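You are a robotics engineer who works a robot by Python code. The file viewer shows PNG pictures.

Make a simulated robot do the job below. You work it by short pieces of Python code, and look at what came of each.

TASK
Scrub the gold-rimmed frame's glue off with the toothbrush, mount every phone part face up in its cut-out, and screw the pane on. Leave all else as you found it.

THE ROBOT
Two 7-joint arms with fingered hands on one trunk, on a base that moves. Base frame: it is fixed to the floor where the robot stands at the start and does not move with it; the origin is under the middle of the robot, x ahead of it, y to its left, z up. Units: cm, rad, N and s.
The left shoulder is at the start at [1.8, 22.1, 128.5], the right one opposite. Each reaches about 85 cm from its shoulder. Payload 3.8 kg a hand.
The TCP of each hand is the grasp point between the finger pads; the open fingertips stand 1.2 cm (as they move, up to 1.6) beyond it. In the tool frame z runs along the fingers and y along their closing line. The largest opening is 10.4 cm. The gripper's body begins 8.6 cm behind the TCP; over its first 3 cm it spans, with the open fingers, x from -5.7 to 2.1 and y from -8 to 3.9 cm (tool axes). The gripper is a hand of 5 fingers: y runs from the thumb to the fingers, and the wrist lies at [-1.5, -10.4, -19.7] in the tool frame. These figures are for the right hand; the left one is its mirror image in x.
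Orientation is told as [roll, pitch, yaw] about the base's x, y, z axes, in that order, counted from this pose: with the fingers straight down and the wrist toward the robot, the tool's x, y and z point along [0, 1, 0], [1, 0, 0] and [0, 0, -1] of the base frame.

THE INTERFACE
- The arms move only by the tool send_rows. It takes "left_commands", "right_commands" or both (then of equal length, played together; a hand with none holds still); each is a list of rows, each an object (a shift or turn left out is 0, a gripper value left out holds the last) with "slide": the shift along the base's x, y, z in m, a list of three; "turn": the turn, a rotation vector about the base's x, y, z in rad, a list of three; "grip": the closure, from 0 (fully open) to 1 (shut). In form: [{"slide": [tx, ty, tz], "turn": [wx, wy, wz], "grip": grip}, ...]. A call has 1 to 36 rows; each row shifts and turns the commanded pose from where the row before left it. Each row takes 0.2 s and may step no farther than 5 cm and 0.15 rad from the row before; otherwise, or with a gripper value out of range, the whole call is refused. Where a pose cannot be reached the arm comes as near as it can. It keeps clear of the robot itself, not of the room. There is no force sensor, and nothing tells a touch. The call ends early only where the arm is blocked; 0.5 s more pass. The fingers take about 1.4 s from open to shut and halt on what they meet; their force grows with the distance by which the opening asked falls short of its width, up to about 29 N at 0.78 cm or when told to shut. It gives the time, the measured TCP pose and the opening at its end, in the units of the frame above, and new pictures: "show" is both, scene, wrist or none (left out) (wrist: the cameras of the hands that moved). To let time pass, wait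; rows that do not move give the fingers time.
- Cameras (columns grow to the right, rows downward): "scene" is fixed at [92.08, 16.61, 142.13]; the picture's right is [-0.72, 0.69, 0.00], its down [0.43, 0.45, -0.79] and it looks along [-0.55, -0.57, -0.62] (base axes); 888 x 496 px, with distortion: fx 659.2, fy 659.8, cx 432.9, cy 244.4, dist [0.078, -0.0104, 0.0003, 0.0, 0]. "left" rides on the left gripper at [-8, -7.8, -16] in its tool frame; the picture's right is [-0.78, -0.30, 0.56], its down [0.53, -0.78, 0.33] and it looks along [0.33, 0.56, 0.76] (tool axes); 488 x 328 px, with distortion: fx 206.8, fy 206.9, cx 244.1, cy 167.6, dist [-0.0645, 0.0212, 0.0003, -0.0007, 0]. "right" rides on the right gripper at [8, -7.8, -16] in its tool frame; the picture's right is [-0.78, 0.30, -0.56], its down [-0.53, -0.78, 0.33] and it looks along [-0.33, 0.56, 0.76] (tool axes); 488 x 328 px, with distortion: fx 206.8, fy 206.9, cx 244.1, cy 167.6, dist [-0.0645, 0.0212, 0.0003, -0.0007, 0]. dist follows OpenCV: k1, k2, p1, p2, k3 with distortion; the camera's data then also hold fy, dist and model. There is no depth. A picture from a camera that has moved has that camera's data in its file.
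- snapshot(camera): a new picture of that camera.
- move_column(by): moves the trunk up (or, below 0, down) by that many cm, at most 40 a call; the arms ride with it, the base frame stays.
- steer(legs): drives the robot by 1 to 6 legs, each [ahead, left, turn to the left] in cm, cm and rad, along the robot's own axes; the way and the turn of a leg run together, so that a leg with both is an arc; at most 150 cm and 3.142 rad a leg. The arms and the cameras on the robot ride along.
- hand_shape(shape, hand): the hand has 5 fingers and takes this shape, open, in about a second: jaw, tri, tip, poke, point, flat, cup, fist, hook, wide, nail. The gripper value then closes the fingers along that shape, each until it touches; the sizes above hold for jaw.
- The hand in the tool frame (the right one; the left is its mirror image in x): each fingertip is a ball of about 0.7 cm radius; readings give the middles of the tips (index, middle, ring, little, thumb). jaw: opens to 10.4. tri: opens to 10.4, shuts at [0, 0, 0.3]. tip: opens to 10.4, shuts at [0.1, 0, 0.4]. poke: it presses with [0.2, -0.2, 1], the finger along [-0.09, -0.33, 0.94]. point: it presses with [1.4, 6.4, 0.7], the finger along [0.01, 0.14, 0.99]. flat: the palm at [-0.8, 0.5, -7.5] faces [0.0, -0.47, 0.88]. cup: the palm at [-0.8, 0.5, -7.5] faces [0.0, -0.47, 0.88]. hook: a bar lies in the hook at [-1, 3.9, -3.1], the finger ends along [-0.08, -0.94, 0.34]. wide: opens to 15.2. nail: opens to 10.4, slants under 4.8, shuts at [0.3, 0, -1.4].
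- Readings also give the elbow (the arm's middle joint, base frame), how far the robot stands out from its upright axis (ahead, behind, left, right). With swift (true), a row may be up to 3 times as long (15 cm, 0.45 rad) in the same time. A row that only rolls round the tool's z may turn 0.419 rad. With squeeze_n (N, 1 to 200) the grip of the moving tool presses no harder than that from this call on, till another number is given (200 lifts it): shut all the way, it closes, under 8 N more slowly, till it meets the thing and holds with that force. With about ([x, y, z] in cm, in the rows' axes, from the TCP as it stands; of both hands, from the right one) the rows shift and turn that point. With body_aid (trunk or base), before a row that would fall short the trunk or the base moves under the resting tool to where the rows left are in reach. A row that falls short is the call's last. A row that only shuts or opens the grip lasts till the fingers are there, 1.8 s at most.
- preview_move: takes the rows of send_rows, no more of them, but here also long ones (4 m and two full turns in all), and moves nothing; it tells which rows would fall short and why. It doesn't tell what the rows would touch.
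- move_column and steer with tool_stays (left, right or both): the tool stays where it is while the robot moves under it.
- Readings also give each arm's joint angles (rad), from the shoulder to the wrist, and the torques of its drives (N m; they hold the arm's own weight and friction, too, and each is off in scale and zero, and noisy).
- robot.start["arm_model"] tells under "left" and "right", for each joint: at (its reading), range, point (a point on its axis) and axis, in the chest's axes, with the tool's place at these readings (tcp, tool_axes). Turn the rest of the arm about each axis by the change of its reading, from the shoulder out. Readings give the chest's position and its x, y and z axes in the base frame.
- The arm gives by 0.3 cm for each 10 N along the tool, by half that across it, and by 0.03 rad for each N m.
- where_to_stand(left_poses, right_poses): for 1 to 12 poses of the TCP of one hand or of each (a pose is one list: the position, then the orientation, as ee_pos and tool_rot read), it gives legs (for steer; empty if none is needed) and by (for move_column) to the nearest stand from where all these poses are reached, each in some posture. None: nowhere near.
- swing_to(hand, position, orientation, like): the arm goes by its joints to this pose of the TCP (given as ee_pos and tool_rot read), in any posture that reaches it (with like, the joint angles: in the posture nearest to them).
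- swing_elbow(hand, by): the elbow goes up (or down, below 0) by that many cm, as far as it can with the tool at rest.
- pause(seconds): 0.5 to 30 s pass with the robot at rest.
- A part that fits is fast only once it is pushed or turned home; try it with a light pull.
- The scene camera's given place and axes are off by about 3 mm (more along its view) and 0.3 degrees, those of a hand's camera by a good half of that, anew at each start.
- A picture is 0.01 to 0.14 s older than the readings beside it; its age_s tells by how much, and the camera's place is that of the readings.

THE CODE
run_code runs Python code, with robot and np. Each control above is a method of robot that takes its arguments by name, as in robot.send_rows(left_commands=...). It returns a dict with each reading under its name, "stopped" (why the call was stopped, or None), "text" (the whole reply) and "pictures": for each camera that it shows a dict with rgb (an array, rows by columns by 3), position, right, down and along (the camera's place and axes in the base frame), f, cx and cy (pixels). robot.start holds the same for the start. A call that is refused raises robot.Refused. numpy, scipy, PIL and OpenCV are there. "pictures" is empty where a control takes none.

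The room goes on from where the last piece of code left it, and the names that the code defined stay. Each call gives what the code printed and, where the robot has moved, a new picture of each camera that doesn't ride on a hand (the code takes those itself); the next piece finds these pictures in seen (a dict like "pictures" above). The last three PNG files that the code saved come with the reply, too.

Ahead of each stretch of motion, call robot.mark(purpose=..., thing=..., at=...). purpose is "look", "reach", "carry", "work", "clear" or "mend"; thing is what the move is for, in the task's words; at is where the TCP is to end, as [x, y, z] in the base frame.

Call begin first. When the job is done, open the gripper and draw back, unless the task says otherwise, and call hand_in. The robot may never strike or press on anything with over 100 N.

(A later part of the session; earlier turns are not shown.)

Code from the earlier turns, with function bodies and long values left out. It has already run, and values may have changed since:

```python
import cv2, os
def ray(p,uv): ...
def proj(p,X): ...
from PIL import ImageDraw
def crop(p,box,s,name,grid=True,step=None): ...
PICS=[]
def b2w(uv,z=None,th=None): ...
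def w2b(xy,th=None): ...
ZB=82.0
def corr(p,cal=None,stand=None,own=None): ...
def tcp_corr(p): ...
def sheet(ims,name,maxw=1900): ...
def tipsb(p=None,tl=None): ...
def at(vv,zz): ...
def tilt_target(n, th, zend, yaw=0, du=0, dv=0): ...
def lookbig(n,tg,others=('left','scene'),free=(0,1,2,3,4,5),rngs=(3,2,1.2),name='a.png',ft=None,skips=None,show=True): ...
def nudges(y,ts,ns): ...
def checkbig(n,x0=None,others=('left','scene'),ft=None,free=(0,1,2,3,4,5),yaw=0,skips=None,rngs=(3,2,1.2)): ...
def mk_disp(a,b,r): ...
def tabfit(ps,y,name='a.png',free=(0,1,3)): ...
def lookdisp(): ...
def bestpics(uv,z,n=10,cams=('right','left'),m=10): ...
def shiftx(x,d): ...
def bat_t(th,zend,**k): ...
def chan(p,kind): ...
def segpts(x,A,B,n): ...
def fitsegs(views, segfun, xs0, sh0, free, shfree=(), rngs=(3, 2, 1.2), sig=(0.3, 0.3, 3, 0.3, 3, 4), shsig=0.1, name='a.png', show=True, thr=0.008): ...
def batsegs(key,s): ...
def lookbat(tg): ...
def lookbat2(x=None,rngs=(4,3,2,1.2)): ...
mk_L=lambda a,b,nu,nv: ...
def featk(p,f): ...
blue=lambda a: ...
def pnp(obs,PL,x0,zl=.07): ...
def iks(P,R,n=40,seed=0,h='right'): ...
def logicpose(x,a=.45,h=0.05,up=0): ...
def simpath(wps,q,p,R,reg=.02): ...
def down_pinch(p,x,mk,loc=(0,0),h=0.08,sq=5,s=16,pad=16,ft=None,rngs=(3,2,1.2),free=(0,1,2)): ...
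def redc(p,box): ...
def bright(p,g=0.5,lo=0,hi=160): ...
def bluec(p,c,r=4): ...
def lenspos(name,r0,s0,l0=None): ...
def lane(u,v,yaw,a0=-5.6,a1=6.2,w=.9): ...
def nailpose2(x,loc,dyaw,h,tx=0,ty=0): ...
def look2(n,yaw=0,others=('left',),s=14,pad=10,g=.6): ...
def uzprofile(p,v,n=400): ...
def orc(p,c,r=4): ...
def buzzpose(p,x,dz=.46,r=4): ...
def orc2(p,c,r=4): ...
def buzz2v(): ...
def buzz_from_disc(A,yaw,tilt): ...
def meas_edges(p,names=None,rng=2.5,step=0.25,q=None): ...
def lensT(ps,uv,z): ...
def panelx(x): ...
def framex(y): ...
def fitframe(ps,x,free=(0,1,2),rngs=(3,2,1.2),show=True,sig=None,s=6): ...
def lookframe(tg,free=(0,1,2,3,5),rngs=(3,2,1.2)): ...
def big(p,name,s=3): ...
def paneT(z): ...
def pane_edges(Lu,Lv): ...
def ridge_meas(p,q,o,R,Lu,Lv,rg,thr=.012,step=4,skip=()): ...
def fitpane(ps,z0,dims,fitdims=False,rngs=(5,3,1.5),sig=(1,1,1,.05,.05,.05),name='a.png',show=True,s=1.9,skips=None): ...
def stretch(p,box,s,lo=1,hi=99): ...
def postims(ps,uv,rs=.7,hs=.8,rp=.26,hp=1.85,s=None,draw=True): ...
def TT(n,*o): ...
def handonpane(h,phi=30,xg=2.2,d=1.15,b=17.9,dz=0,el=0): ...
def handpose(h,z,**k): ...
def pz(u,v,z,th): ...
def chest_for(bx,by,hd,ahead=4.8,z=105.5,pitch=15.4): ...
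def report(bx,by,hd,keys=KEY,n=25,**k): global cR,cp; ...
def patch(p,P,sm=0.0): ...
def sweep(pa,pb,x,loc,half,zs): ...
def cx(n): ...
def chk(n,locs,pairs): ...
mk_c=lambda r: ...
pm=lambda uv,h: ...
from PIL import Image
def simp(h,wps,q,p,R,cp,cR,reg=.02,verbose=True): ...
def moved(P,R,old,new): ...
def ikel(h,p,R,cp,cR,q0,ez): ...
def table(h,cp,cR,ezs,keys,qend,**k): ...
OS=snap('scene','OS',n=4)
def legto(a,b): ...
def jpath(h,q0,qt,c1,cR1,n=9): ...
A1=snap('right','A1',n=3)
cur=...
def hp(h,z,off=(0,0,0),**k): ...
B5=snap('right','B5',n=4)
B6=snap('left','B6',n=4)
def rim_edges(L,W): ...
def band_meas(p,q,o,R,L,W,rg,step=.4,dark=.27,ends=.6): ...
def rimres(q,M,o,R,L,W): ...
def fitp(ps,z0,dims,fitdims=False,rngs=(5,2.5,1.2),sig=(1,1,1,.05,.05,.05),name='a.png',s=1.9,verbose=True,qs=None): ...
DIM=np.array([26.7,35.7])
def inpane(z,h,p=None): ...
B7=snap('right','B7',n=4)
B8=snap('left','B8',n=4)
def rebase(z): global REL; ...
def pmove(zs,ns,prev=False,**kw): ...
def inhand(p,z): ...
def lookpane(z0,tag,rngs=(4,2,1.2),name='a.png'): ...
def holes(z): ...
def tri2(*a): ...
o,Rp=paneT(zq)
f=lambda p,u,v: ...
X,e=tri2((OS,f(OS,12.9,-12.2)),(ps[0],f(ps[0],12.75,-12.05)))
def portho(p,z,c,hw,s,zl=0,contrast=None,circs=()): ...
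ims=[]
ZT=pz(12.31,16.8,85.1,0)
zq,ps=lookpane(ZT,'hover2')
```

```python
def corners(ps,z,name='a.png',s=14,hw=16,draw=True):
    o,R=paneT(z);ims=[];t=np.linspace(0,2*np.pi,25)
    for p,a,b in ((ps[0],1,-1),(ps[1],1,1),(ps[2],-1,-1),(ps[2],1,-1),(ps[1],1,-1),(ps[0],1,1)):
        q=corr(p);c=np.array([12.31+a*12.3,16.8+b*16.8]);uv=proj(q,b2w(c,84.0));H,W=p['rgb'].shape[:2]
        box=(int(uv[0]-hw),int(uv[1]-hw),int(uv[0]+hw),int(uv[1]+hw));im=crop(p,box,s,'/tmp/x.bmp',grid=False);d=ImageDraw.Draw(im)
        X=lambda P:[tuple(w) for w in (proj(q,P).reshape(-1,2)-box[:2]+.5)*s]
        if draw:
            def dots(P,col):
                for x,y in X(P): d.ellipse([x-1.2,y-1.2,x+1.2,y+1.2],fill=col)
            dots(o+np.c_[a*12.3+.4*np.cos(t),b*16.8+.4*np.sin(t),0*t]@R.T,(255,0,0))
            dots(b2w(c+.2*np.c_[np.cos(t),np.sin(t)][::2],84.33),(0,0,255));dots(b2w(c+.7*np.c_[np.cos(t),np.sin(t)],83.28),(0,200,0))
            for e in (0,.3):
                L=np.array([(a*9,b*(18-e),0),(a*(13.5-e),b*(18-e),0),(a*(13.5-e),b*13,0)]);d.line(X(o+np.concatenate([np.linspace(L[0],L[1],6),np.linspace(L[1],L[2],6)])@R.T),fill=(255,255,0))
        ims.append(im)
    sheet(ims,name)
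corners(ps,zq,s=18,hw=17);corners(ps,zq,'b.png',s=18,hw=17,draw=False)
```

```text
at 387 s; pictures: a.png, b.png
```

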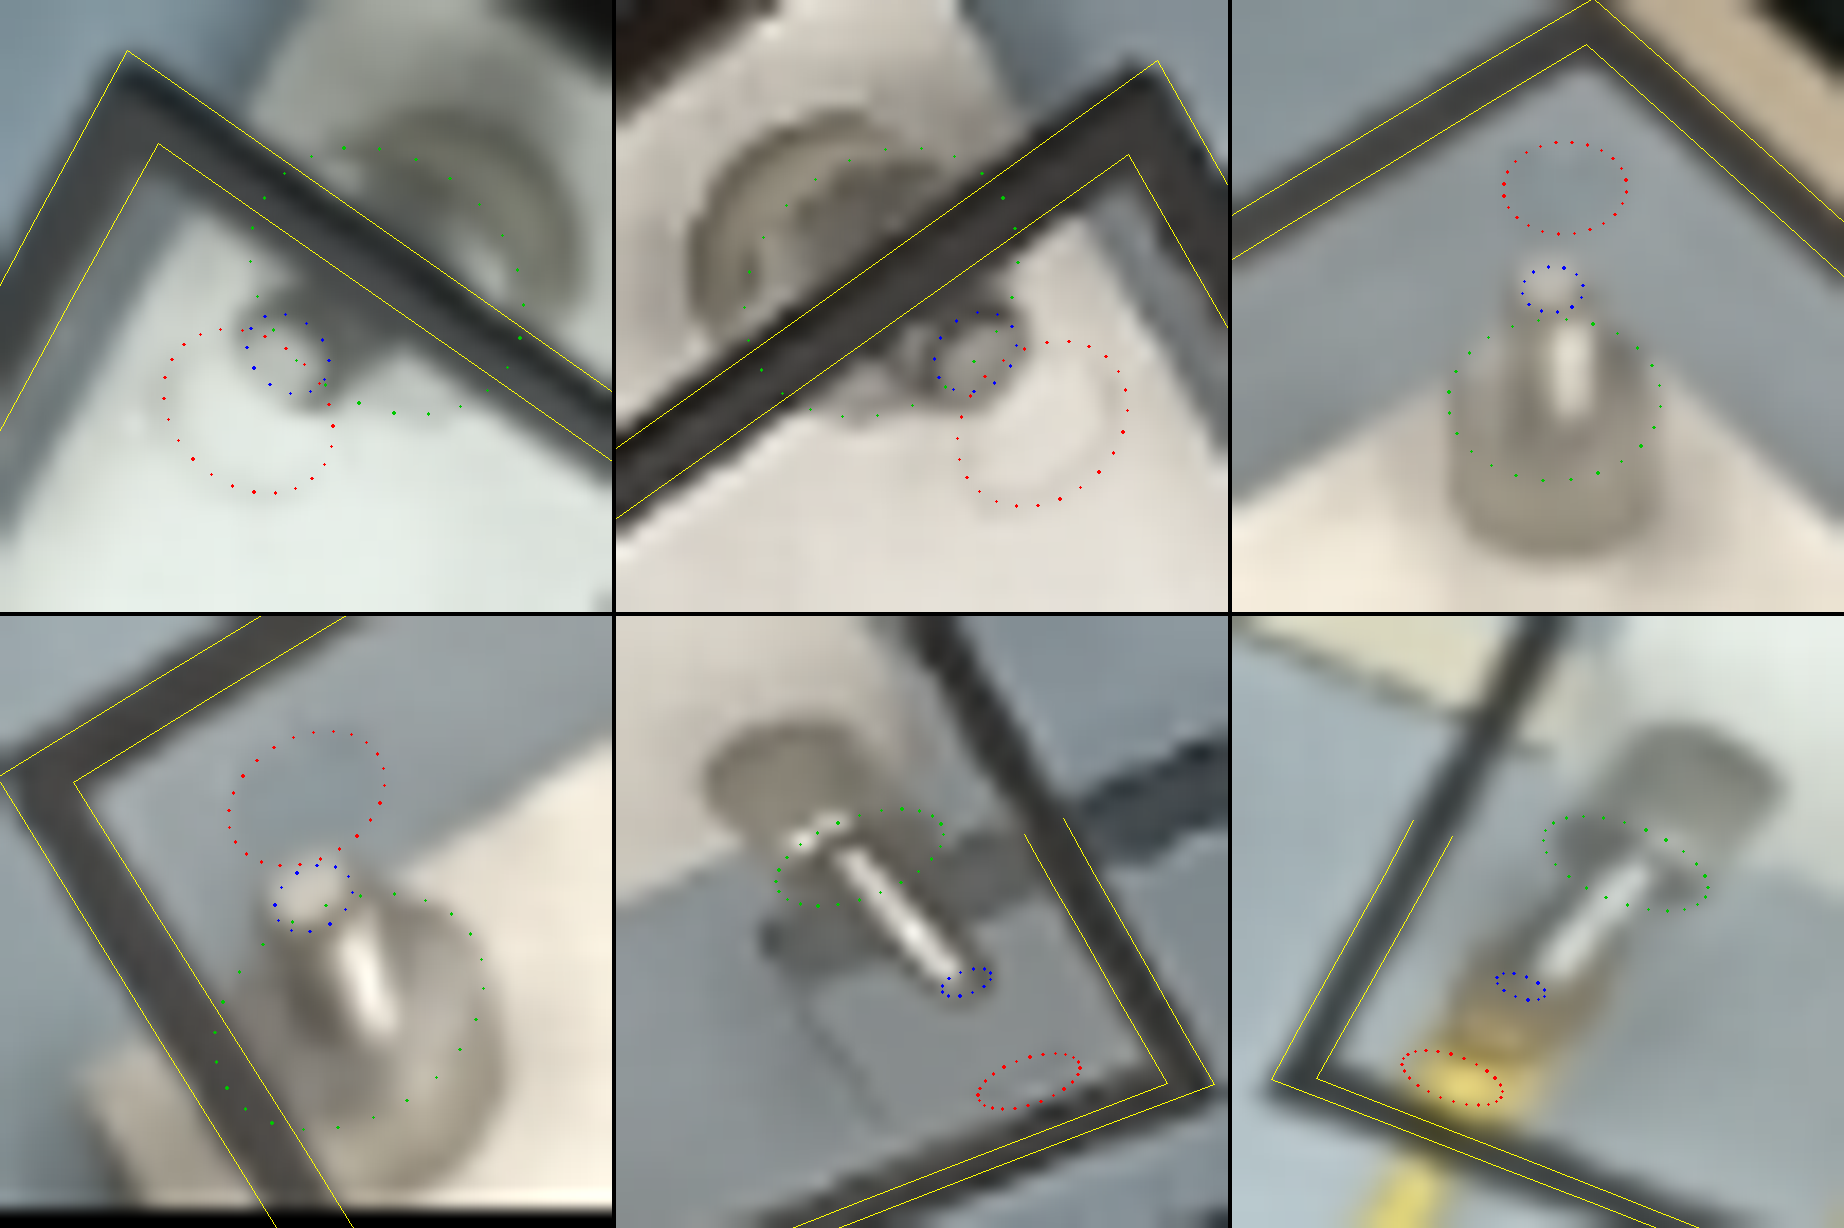

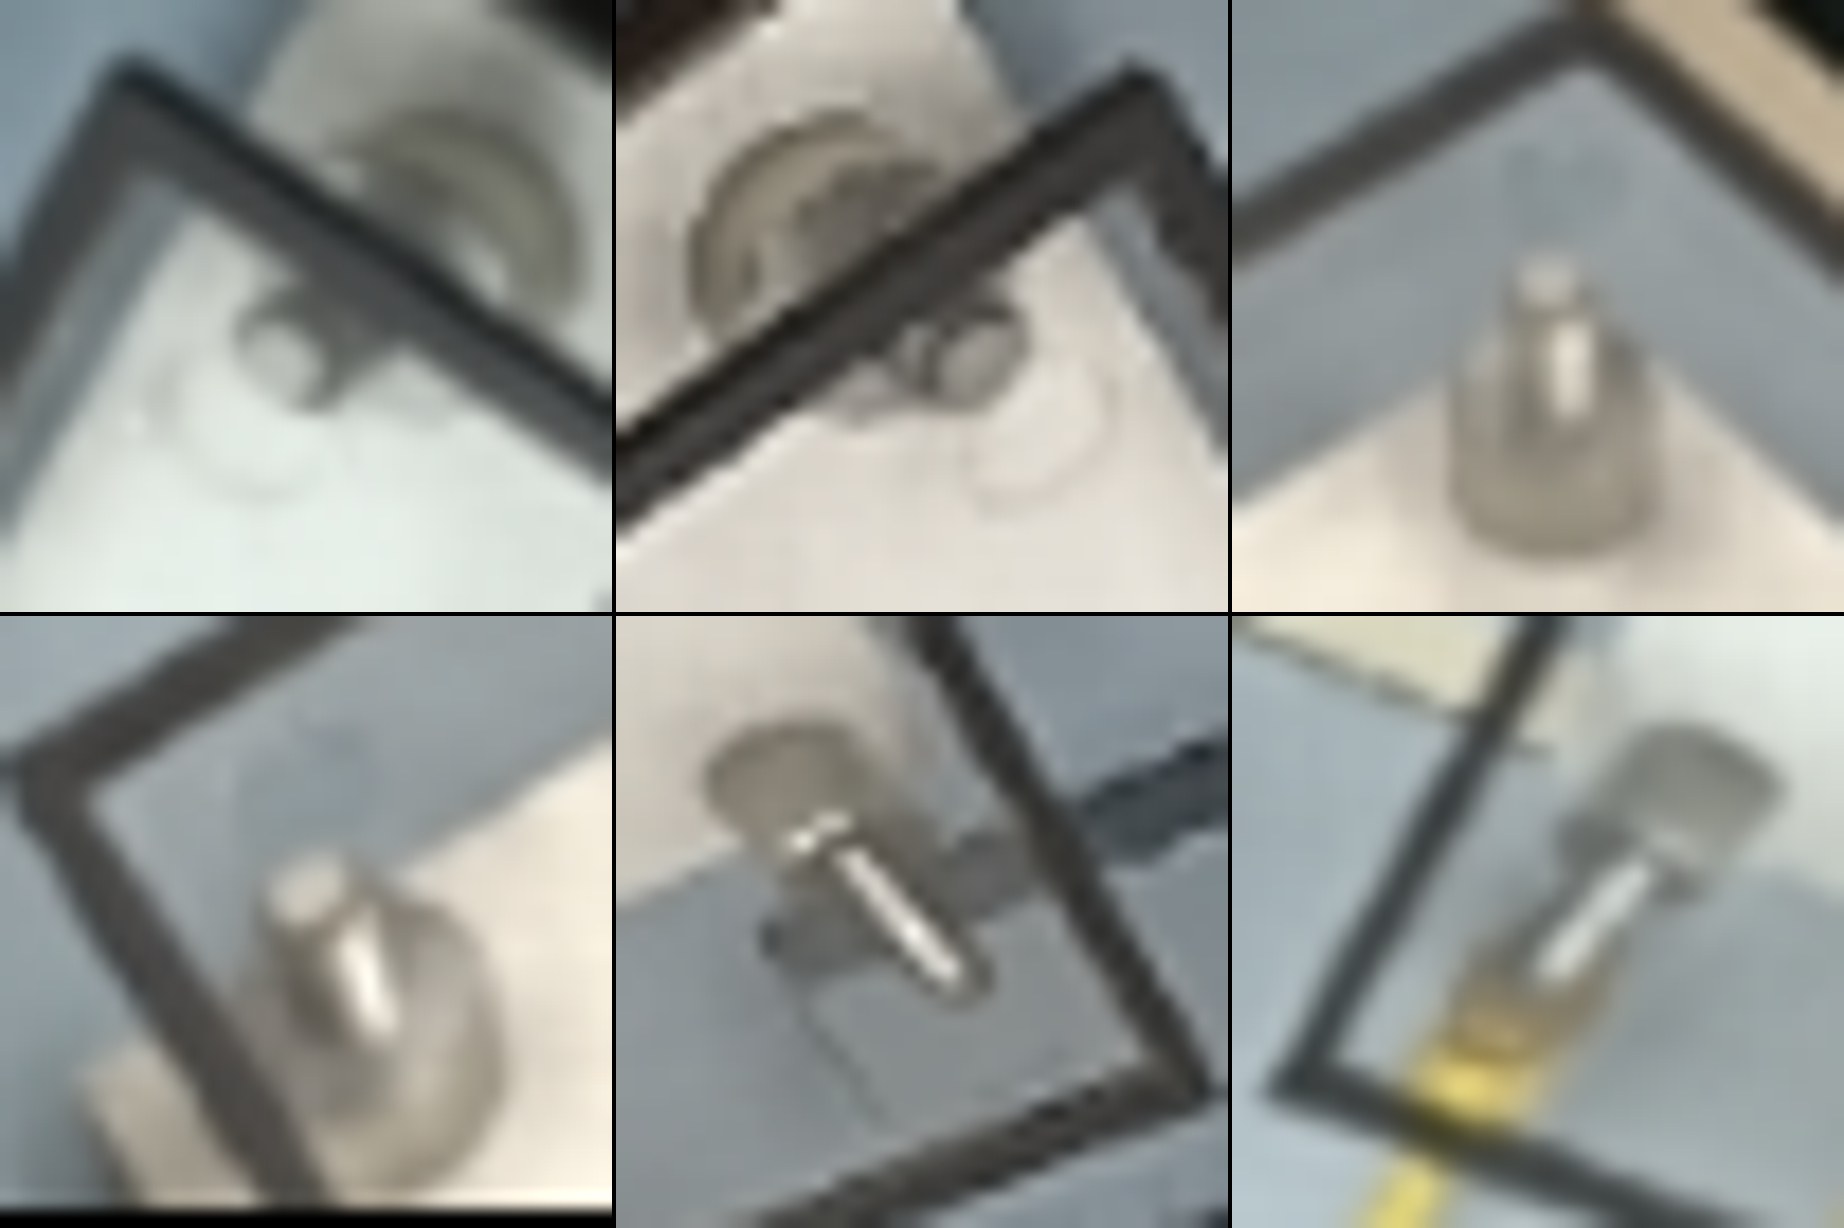

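```python
zc_=zq[:6].copy();zc_[0]-=.025;zc_[5]*=.3;rebase(zc_)
ZT=pz(12.31,16.8,84.12,0)
pmove([pz(12.31,16.8,84.7,0),ZT],[2,4])
zq,ps=lookpane(ZT,'on pins',name=None)
for p in ps[:2]: print(inhand(p,zq))
corners(ps,zq,s=18,hw=17)
```

```text
right t 388.4 pos [ 71.01 -24.48  84.62] err [ 0.07 -0.05  0.25] rpy [  9.7  59.8 -86.2] open 0.54 elbow [39.96, -54.53, 104.55] q [1.936, 1.183, -1.681, 1.944, 1.836, -1.199, 2.271] chest [25.74, -5.45, 104.84]
left t 388.4 pos [73.52  9.5  84.45] err [-0.07  0.05  0.14] rpy [-9.3 59.4 77.5] open 0.7 elbow [45.63, 41.84, 102.91] q [1.791, 1.227, -1.517, 1.915, 1.82, -1.271, 2.192] chest [25.74, -5.45, 104.84]
loc right 381 res 0.11 [0.142 0.14  0.11 ] [-0.018  0.088  0.244]
loc left 408 res 0.09 [-0.172  0.108  0.171] [ 0.04   0.024 -0.005]
loc scene 195 res 0.08 [-0.009  0.006 -0.016] [-0.021  0.02  -0.004]
pane [12.309 16.818 84.393] deg [-0.17  1.55  0.1 ] [26.7 35.7]
   right on pins [(46, 0.0), (22, 0.37), (12, -0.15), (0, None)] mad 0.15
   left on pins [(78, 0.06), (14, 0.12), (26, -0.16), (1, 2.1)] mad 0.14
   scene on pins [(2, -0.42), (44, -0.04), (0, None), (59, -0.05)] mad 0.08
   FR hole-post [ 0.03 -0.  ] underside z 84.62
   BR hole-post [0.02 0.04] underside z 83.96
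   FL hole-post [-0.03 -0.  ] underside z 84.53
   BL hole-post [-0.04  0.04] underside z 83.86
(array([  2.4 , -16.97,   0.26]), array([ 0.22, -6.2 , -0.32]))
(array([ 2.33, 16.89,  0.34]), array([ 0.48, -6.22, -0.5 ]))
at 388 s; pictures: scene, a.png
```

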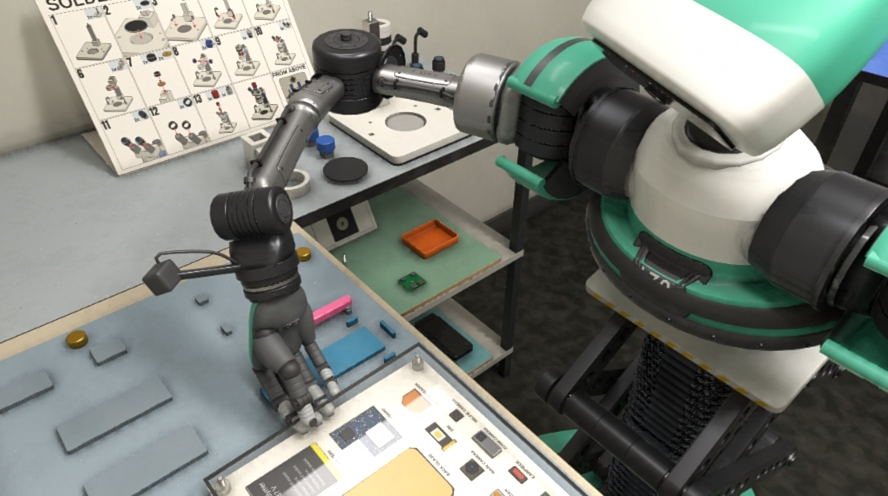

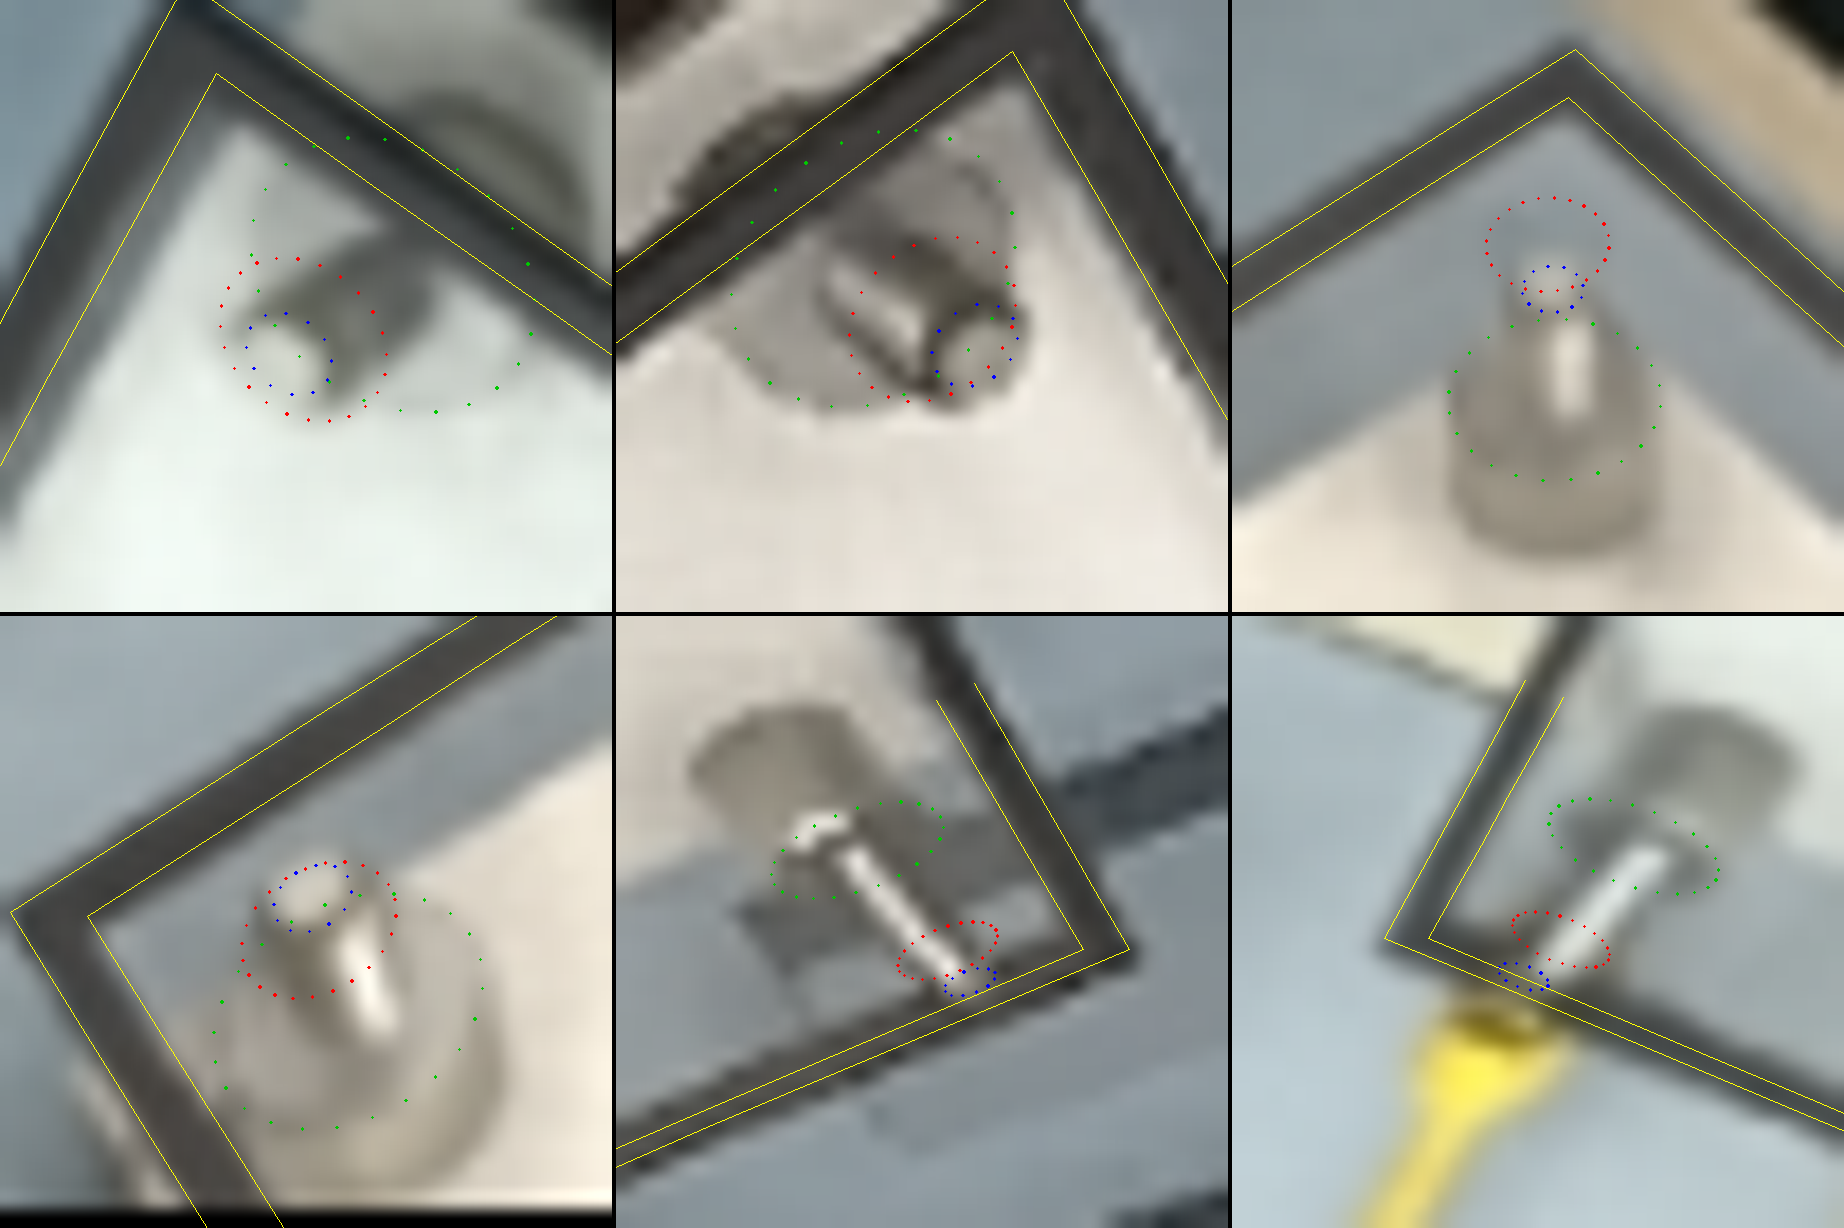

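```python
for p in ps[:2]:
    h=p['cam'];P,R=tcp_corr(p);W=P+np.array(cur[h+'_fingertips'])@R.T
    print(h,np.round(np.c_[w2b(W),W[:,2]],2).tolist(),cur[h+'_fingertips'],cur[h+'_joint torques'])
print([ (p['tag'],p['tips'].tolist()) for p in PICS[-6:] if p['cam']!='scene'])
crop(ps[2],(235,340,400,460),10,'a.png')
sheet([crop(ps[0],(200,130,330,250),7,'/tmp/x.bmp'),crop(ps[1],(160,130,290,250),7,'/tmp/x.bmp')],'b.png')
```

```text
right [[15.44, -0.31, 83.65], [13.84, -0.33, 83.68], [12.1, -0.58, 83.7], [10.59, -1.6, 84.37], [14.82, 0.13, 84.95]] [[0.62, 0.98, 0.38], [-0.98, 0.85, 0.28], [-2.71, 0.84, -0.02], [-4.15, 0.67, -1.31], [0.1, -0.41, 0.09]] [8.11, -1.17, 6.19, -0.28, 0.0, 0.19, 0.07]
left [[15.2, 34.0, 83.65], [13.64, 33.89, 83.62], [12.04, 34.22, 83.65], [10.56, 35.35, 84.24], [14.73, 33.46, 84.88]] [[-0.5, 1.03, 0.26], [1.06, 0.88, 0.32], [2.65, 0.91, -0.04], [4.09, 0.86, -1.36], [-0.13, -0.34, 0.09]] [9.77, -0.94, 7.1, 0.06, 0.16, 0.52, -0.05]
[('hover2', [[0.62, 0.98, 0.38], [-0.98, 0.97, 0.34], [-2.69, 1.03, 0.1], [-4.24, 0.71, -1.17], [0.1, -0.41, 0.09]]), ('hover2', [[-0.5, 1.03, 0.26], [1.06, 0.88, 0.32], [2.65, 0.91, -0.04], [4.26, 0.96, -1.25], [-0.05, -0.28, 0.01]]), ('on pins', [[0.62, 0.98, 0.38], [-0.98, 0.85, 0.28], [-2.71, 0.84, -0.02], [-4.15, 0.67, -1.31], [0.1, -0.41, 0.09]]), ('on pins', [[-0.5, 1.03, 0.26], [1.06, 0.88, 0.32], [2.65, 0.91, -0.04], [4.09, 0.86, -1.36], [-0.13, -0.34, 0.09]])]
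at 388 s; pictures: a.png, b.png
```

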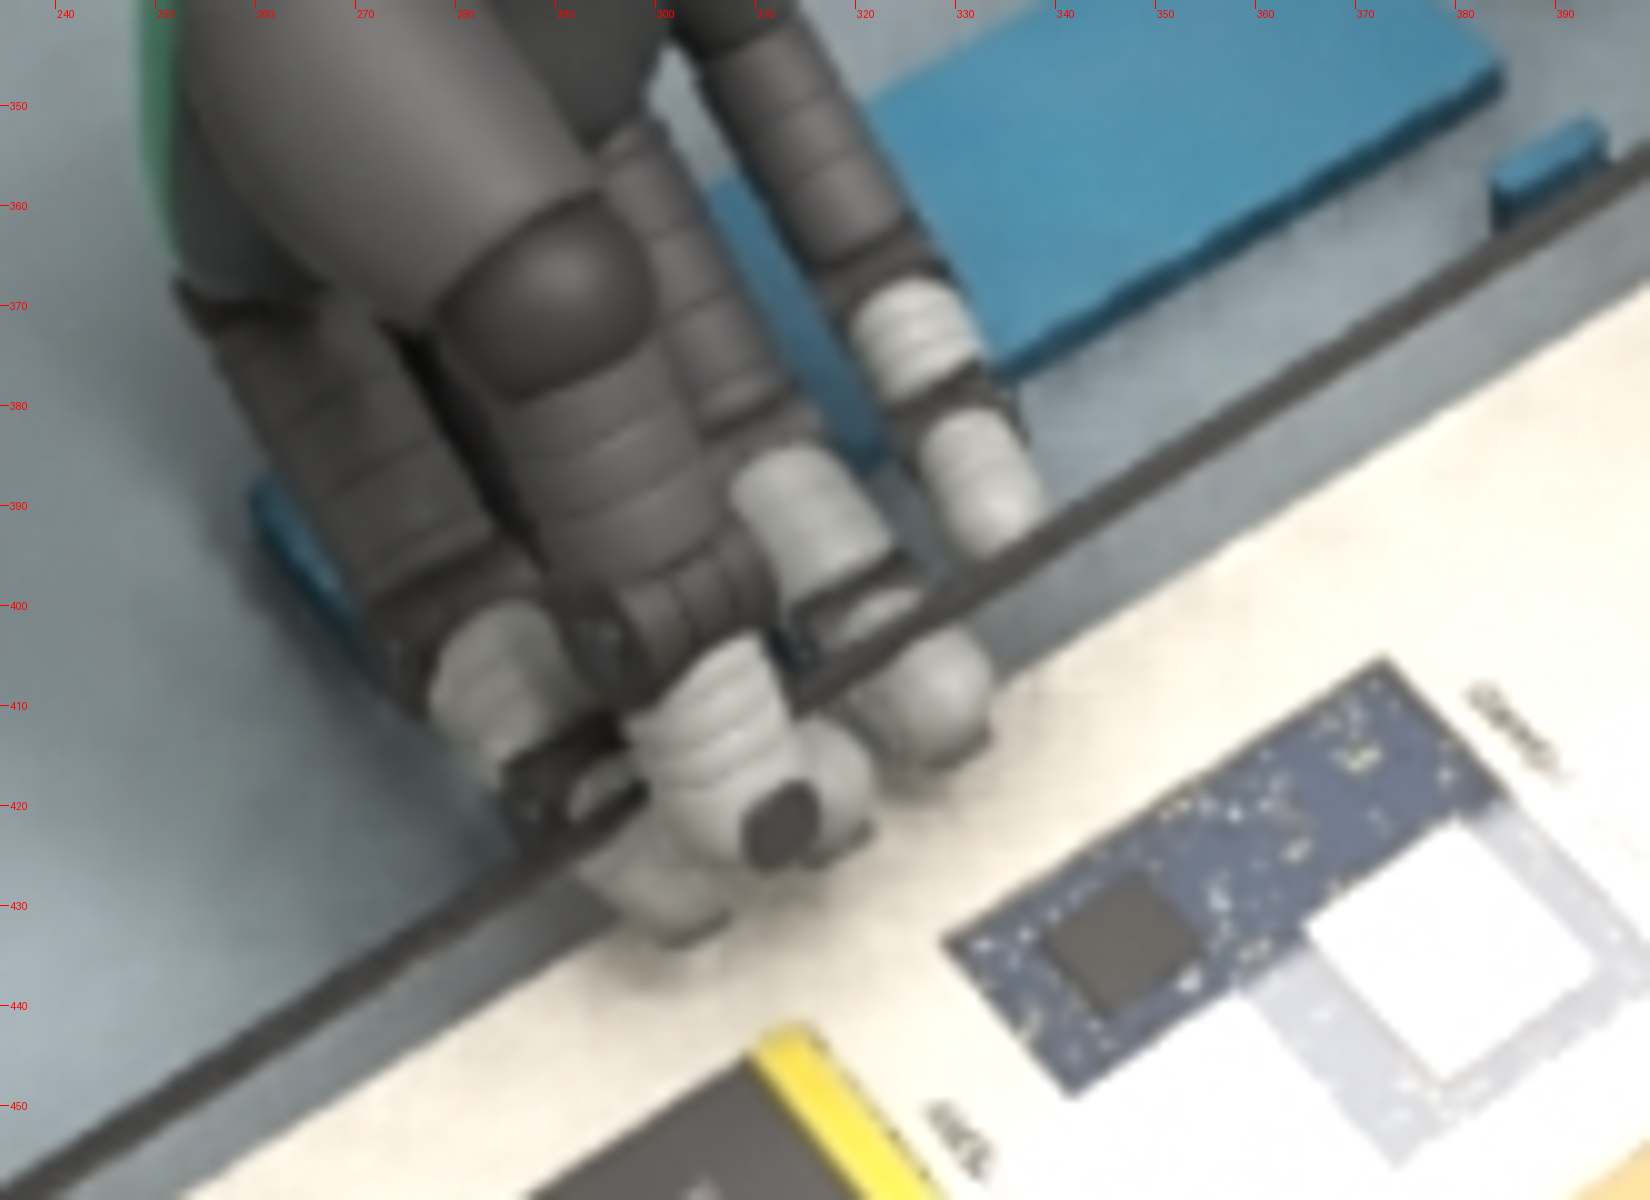

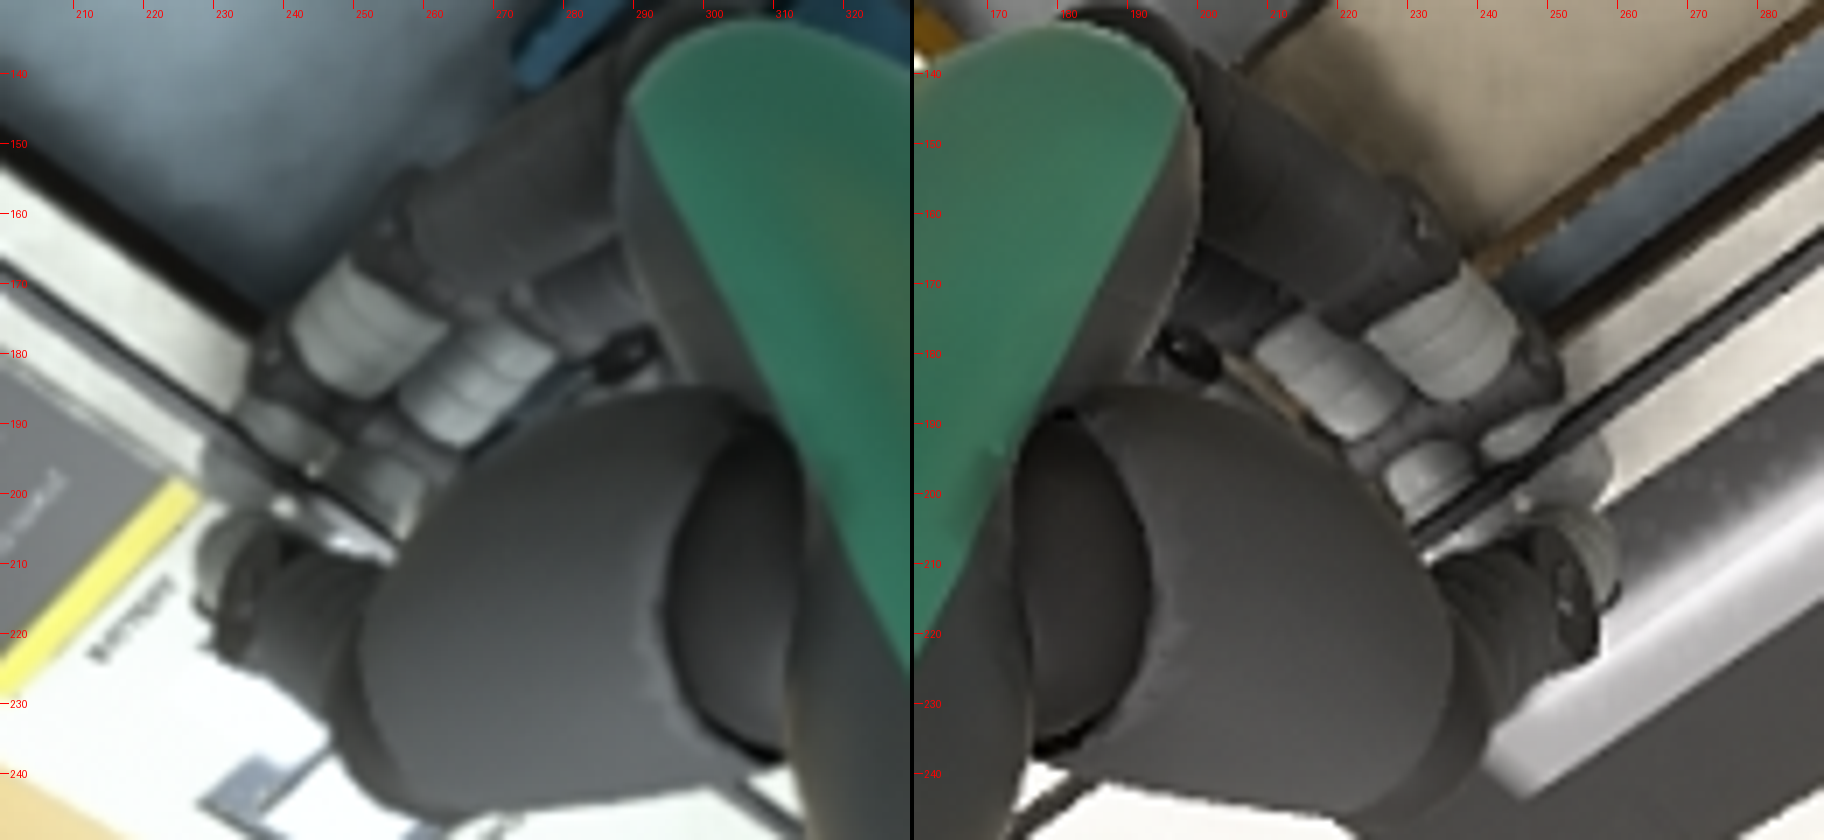

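```python
zc_=zq[:6].copy();zc_[5]*=.3;zc_[3]*=.5;rebase(zc_)
ZT=pz(12.31,16.8,84.06,0)
pmove([ZT],[5])
zq,ps=lookpane(ZT,'on pins2',name=None)
for p in ps[:2]: print(inhand(p,zq))
corners(ps,zq,s=18,hw=17)
```

```text
right t 389.7 pos [ 70.97 -24.58  84.58] err [ 0.03 -0.14  0.51] rpy [ 12.8  59.1 -83.5] open 0.5 elbow [39.41, -54.98, 105.04] q [1.953, 1.194, -1.71, 1.965, 1.813, -1.166, 2.272] chest [25.56, -5.37, 104.99]
left t 389.7 pos [73.49  9.55 84.39] err [-0.11  0.12  0.32] rpy [-13.1  58.6  74.1] open 0.69 elbow [45.05, 41.79, 103.4] q [1.782, 1.241, -1.518, 1.939, 1.789, -1.241, 2.192] chest [25.56, -5.37, 104.99]
loc right 380 res 0.12 [-0.013  0.148  0.065] [-0.08   0.202  0.278]
loc left 401 res 0.11 [-0.027  0.118  0.058] [0.026 0.107 0.104]
loc scene 195 res 0.08 [-0.014  0.008 -0.005] [-0.019  0.012 -0.004]
pane [12.268 16.823 84.345] deg [-0.24  1.47  0.13] [26.7 35.7]
   right on pins2 [(48, 0.04), (24, 0.27), (10, -0.17), (0, None)] mad 0.11
   left on pins2 [(76, 0.05), (12, 0.09), (28, -0.27), (0, None)] mad 0.15
   scene on pins2 [(2, -0.45), (43, -0.01), (0, None), (58, -0.05)] mad 0.08
   FR hole-post [-0. -0.] underside z 84.58
   BR hole-post [-0.01  0.05] underside z 83.95
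   FL hole-post [-0.08 -0.  ] underside z 84.44
   BL hole-post [-0.09  0.05] underside z 83.81
(array([  2.39, -17.02,   0.2 ]), array([-0.06, -7.81, -0.39]))
(array([ 2.32, 16.91,  0.29]), array([ 0.89, -8.17, -0.62]))
at 390 s; pictures: scene, a.png
```

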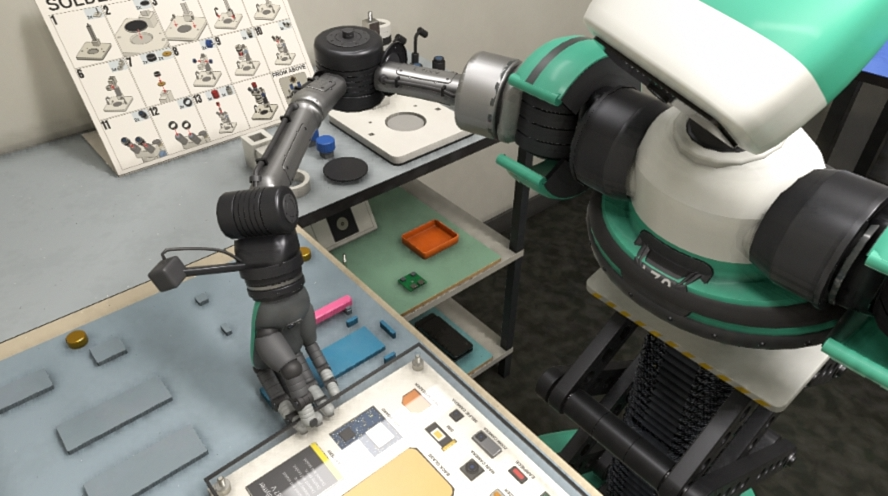

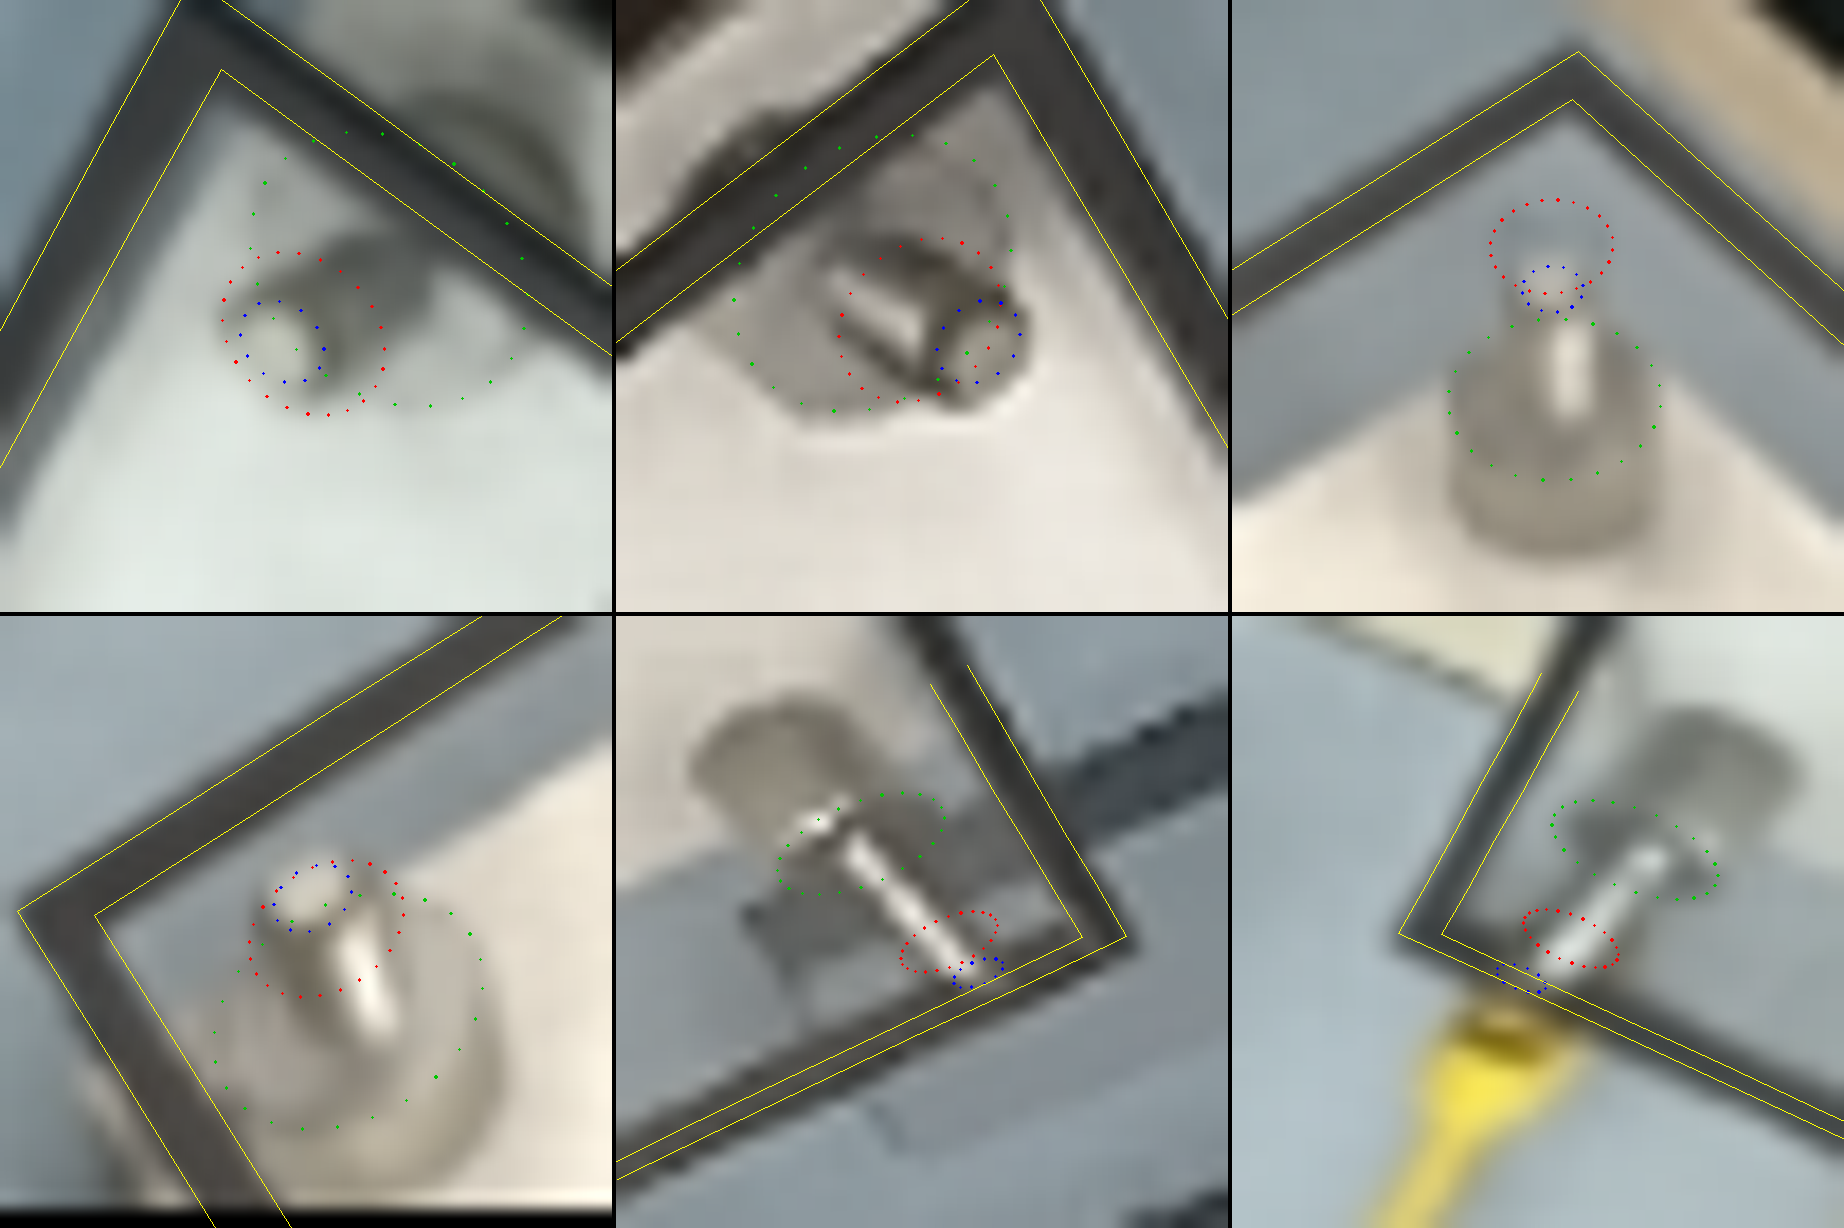

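```python
for p in ps[:2]:
    h=p['cam'];P,R=tcp_corr(p);W=P+np.array(cur[h+'_fingertips'])@R.T
    print(h,np.round(np.c_[w2b(W),W[:,2]],2).tolist(),cur[h+'_fingertips'],cur[h+'_joint torques'])
box=(270,380,350,450);s=18
im=crop(ps[2],box,s,'/tmp/x.bmp');d=ImageDraw.Draw(im);q=corr(ps[2])
P,R=tcp_corr(ps[0]);W=P+np.array(cur['right_fingertips'])@R.T
for w in W:
    x,y=(proj(q,w)-box[:2]+.5)*s;r=.7*659/((w-q['position'])@q['along'])*s;d.ellipse([x-r,y-r,x+r,y+r],outline=(255,0,0));d.ellipse([x-3,y-3,x+3,y+3],fill=(255,0,0))
    x2,y2=(proj(q,np.r_[w[:2],ZB])-box[:2]+.5)*s;d.line([x,y,x2,y2],fill=(0,255,0))
im.save('a.png')
sheet([crop(ps[0],(70,285,150,328),11,'/tmp/x.bmp'),crop(ps[1],(350,285,430,328),11,'/tmp/x.bmp')],'b.png')
```

```text
right [[15.43, -0.35, 83.59], [13.84, -0.28, 83.71], [12.12, -0.55, 83.61], [10.56, -1.64, 84.17], [14.8, 0.27, 84.83]] [[0.62, 0.98, 0.38], [-0.95, 0.69, 0.29], [-2.67, 0.75, 0.0], [-4.15, 0.67, -1.31], [0.13, -0.46, 0.26]] [6.27, -0.59, 4.6, -0.52, -0.24, 0.18, -0.01]
left [[15.14, 33.96, 83.62], [13.57, 34.05, 83.56], [11.93, 34.04, 83.5], [10.45, 35.34, 83.8], [14.66, 33.49, 84.77]] [[-0.47, 0.93, 0.29], [1.1, 0.86, 0.16], [2.73, 0.74, 0.12], [4.18, 0.99, -1.23], [-0.13, -0.34, 0.09]] [7.52, -1.02, 5.49, 1.21, 0.25, 0.06, -0.18]
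at 390 s; pictures: a.png, b.png
```

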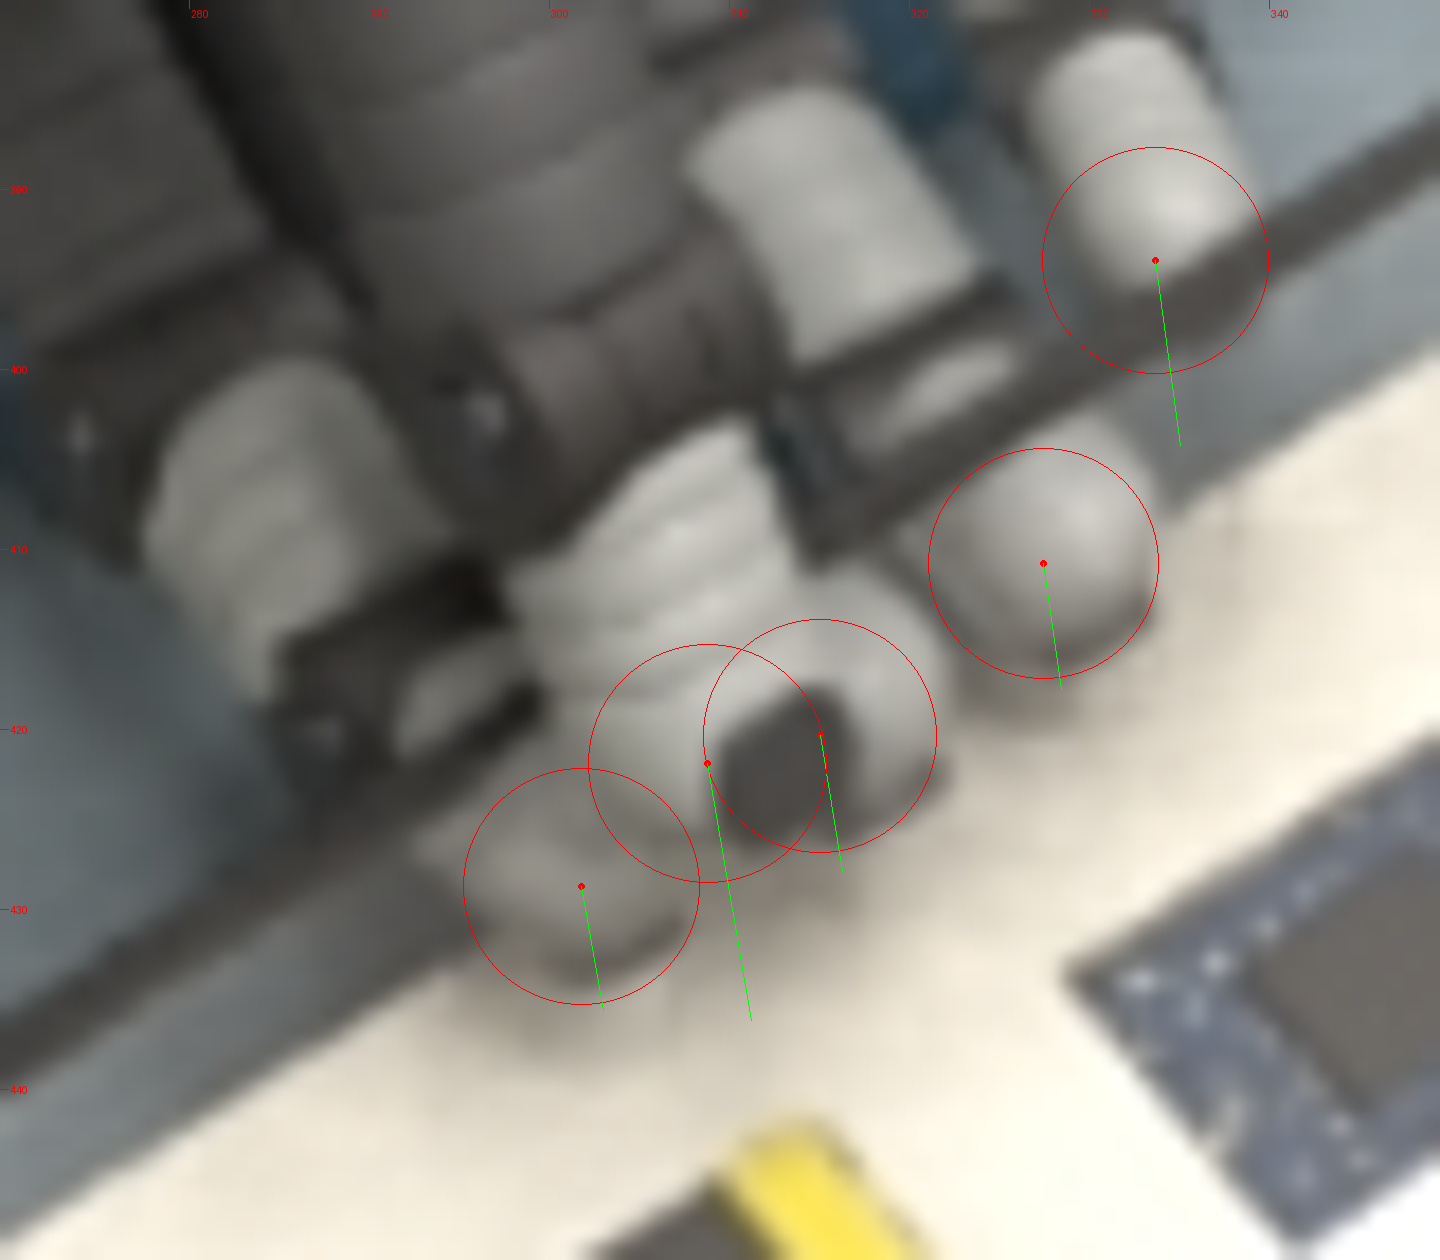

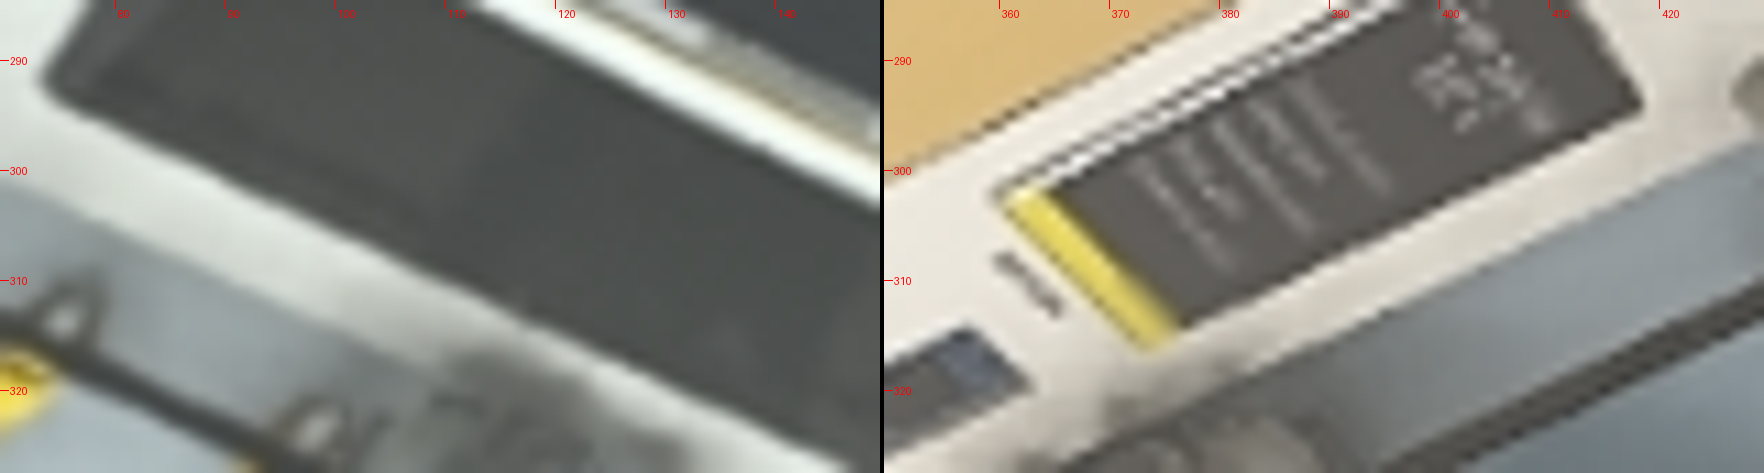

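```python
def rimcrop(p,z,box,s):
    im=crop(p,box,s,'/tmp/x.bmp');d=ImageDraw.Draw(im);q=corr(p);o,R=paneT(z)
    for a,b in rim_edges(*DIM):
        L=np.linspace(a,b,40);uv=(proj(q,o+np.c_[L,np.zeros(40)]@R.T)-box[:2]+.5)*s
        for x,y in uv: d.ellipse([x-1.5,y-1.5,x+1.5,y+1.5],fill=(255,0,0))
    return im
sheet([rimcrop(ps[0],zq,(190,215,340,328),10)],'a.png');sheet([rimcrop(ps[1],zq,(150,215,300,328),10)],'b.png')
im=crop(ps[2],(400,340,440,380),30,'/tmp/x.bmp');a=np.array(im).astype(float);Image.fromarray(np.clip((a-140)*4+128,0,255).astype(np.uint8)).save('c.png')
```

```text
at 390 s; pictures: a.png, b.png, c.png
```

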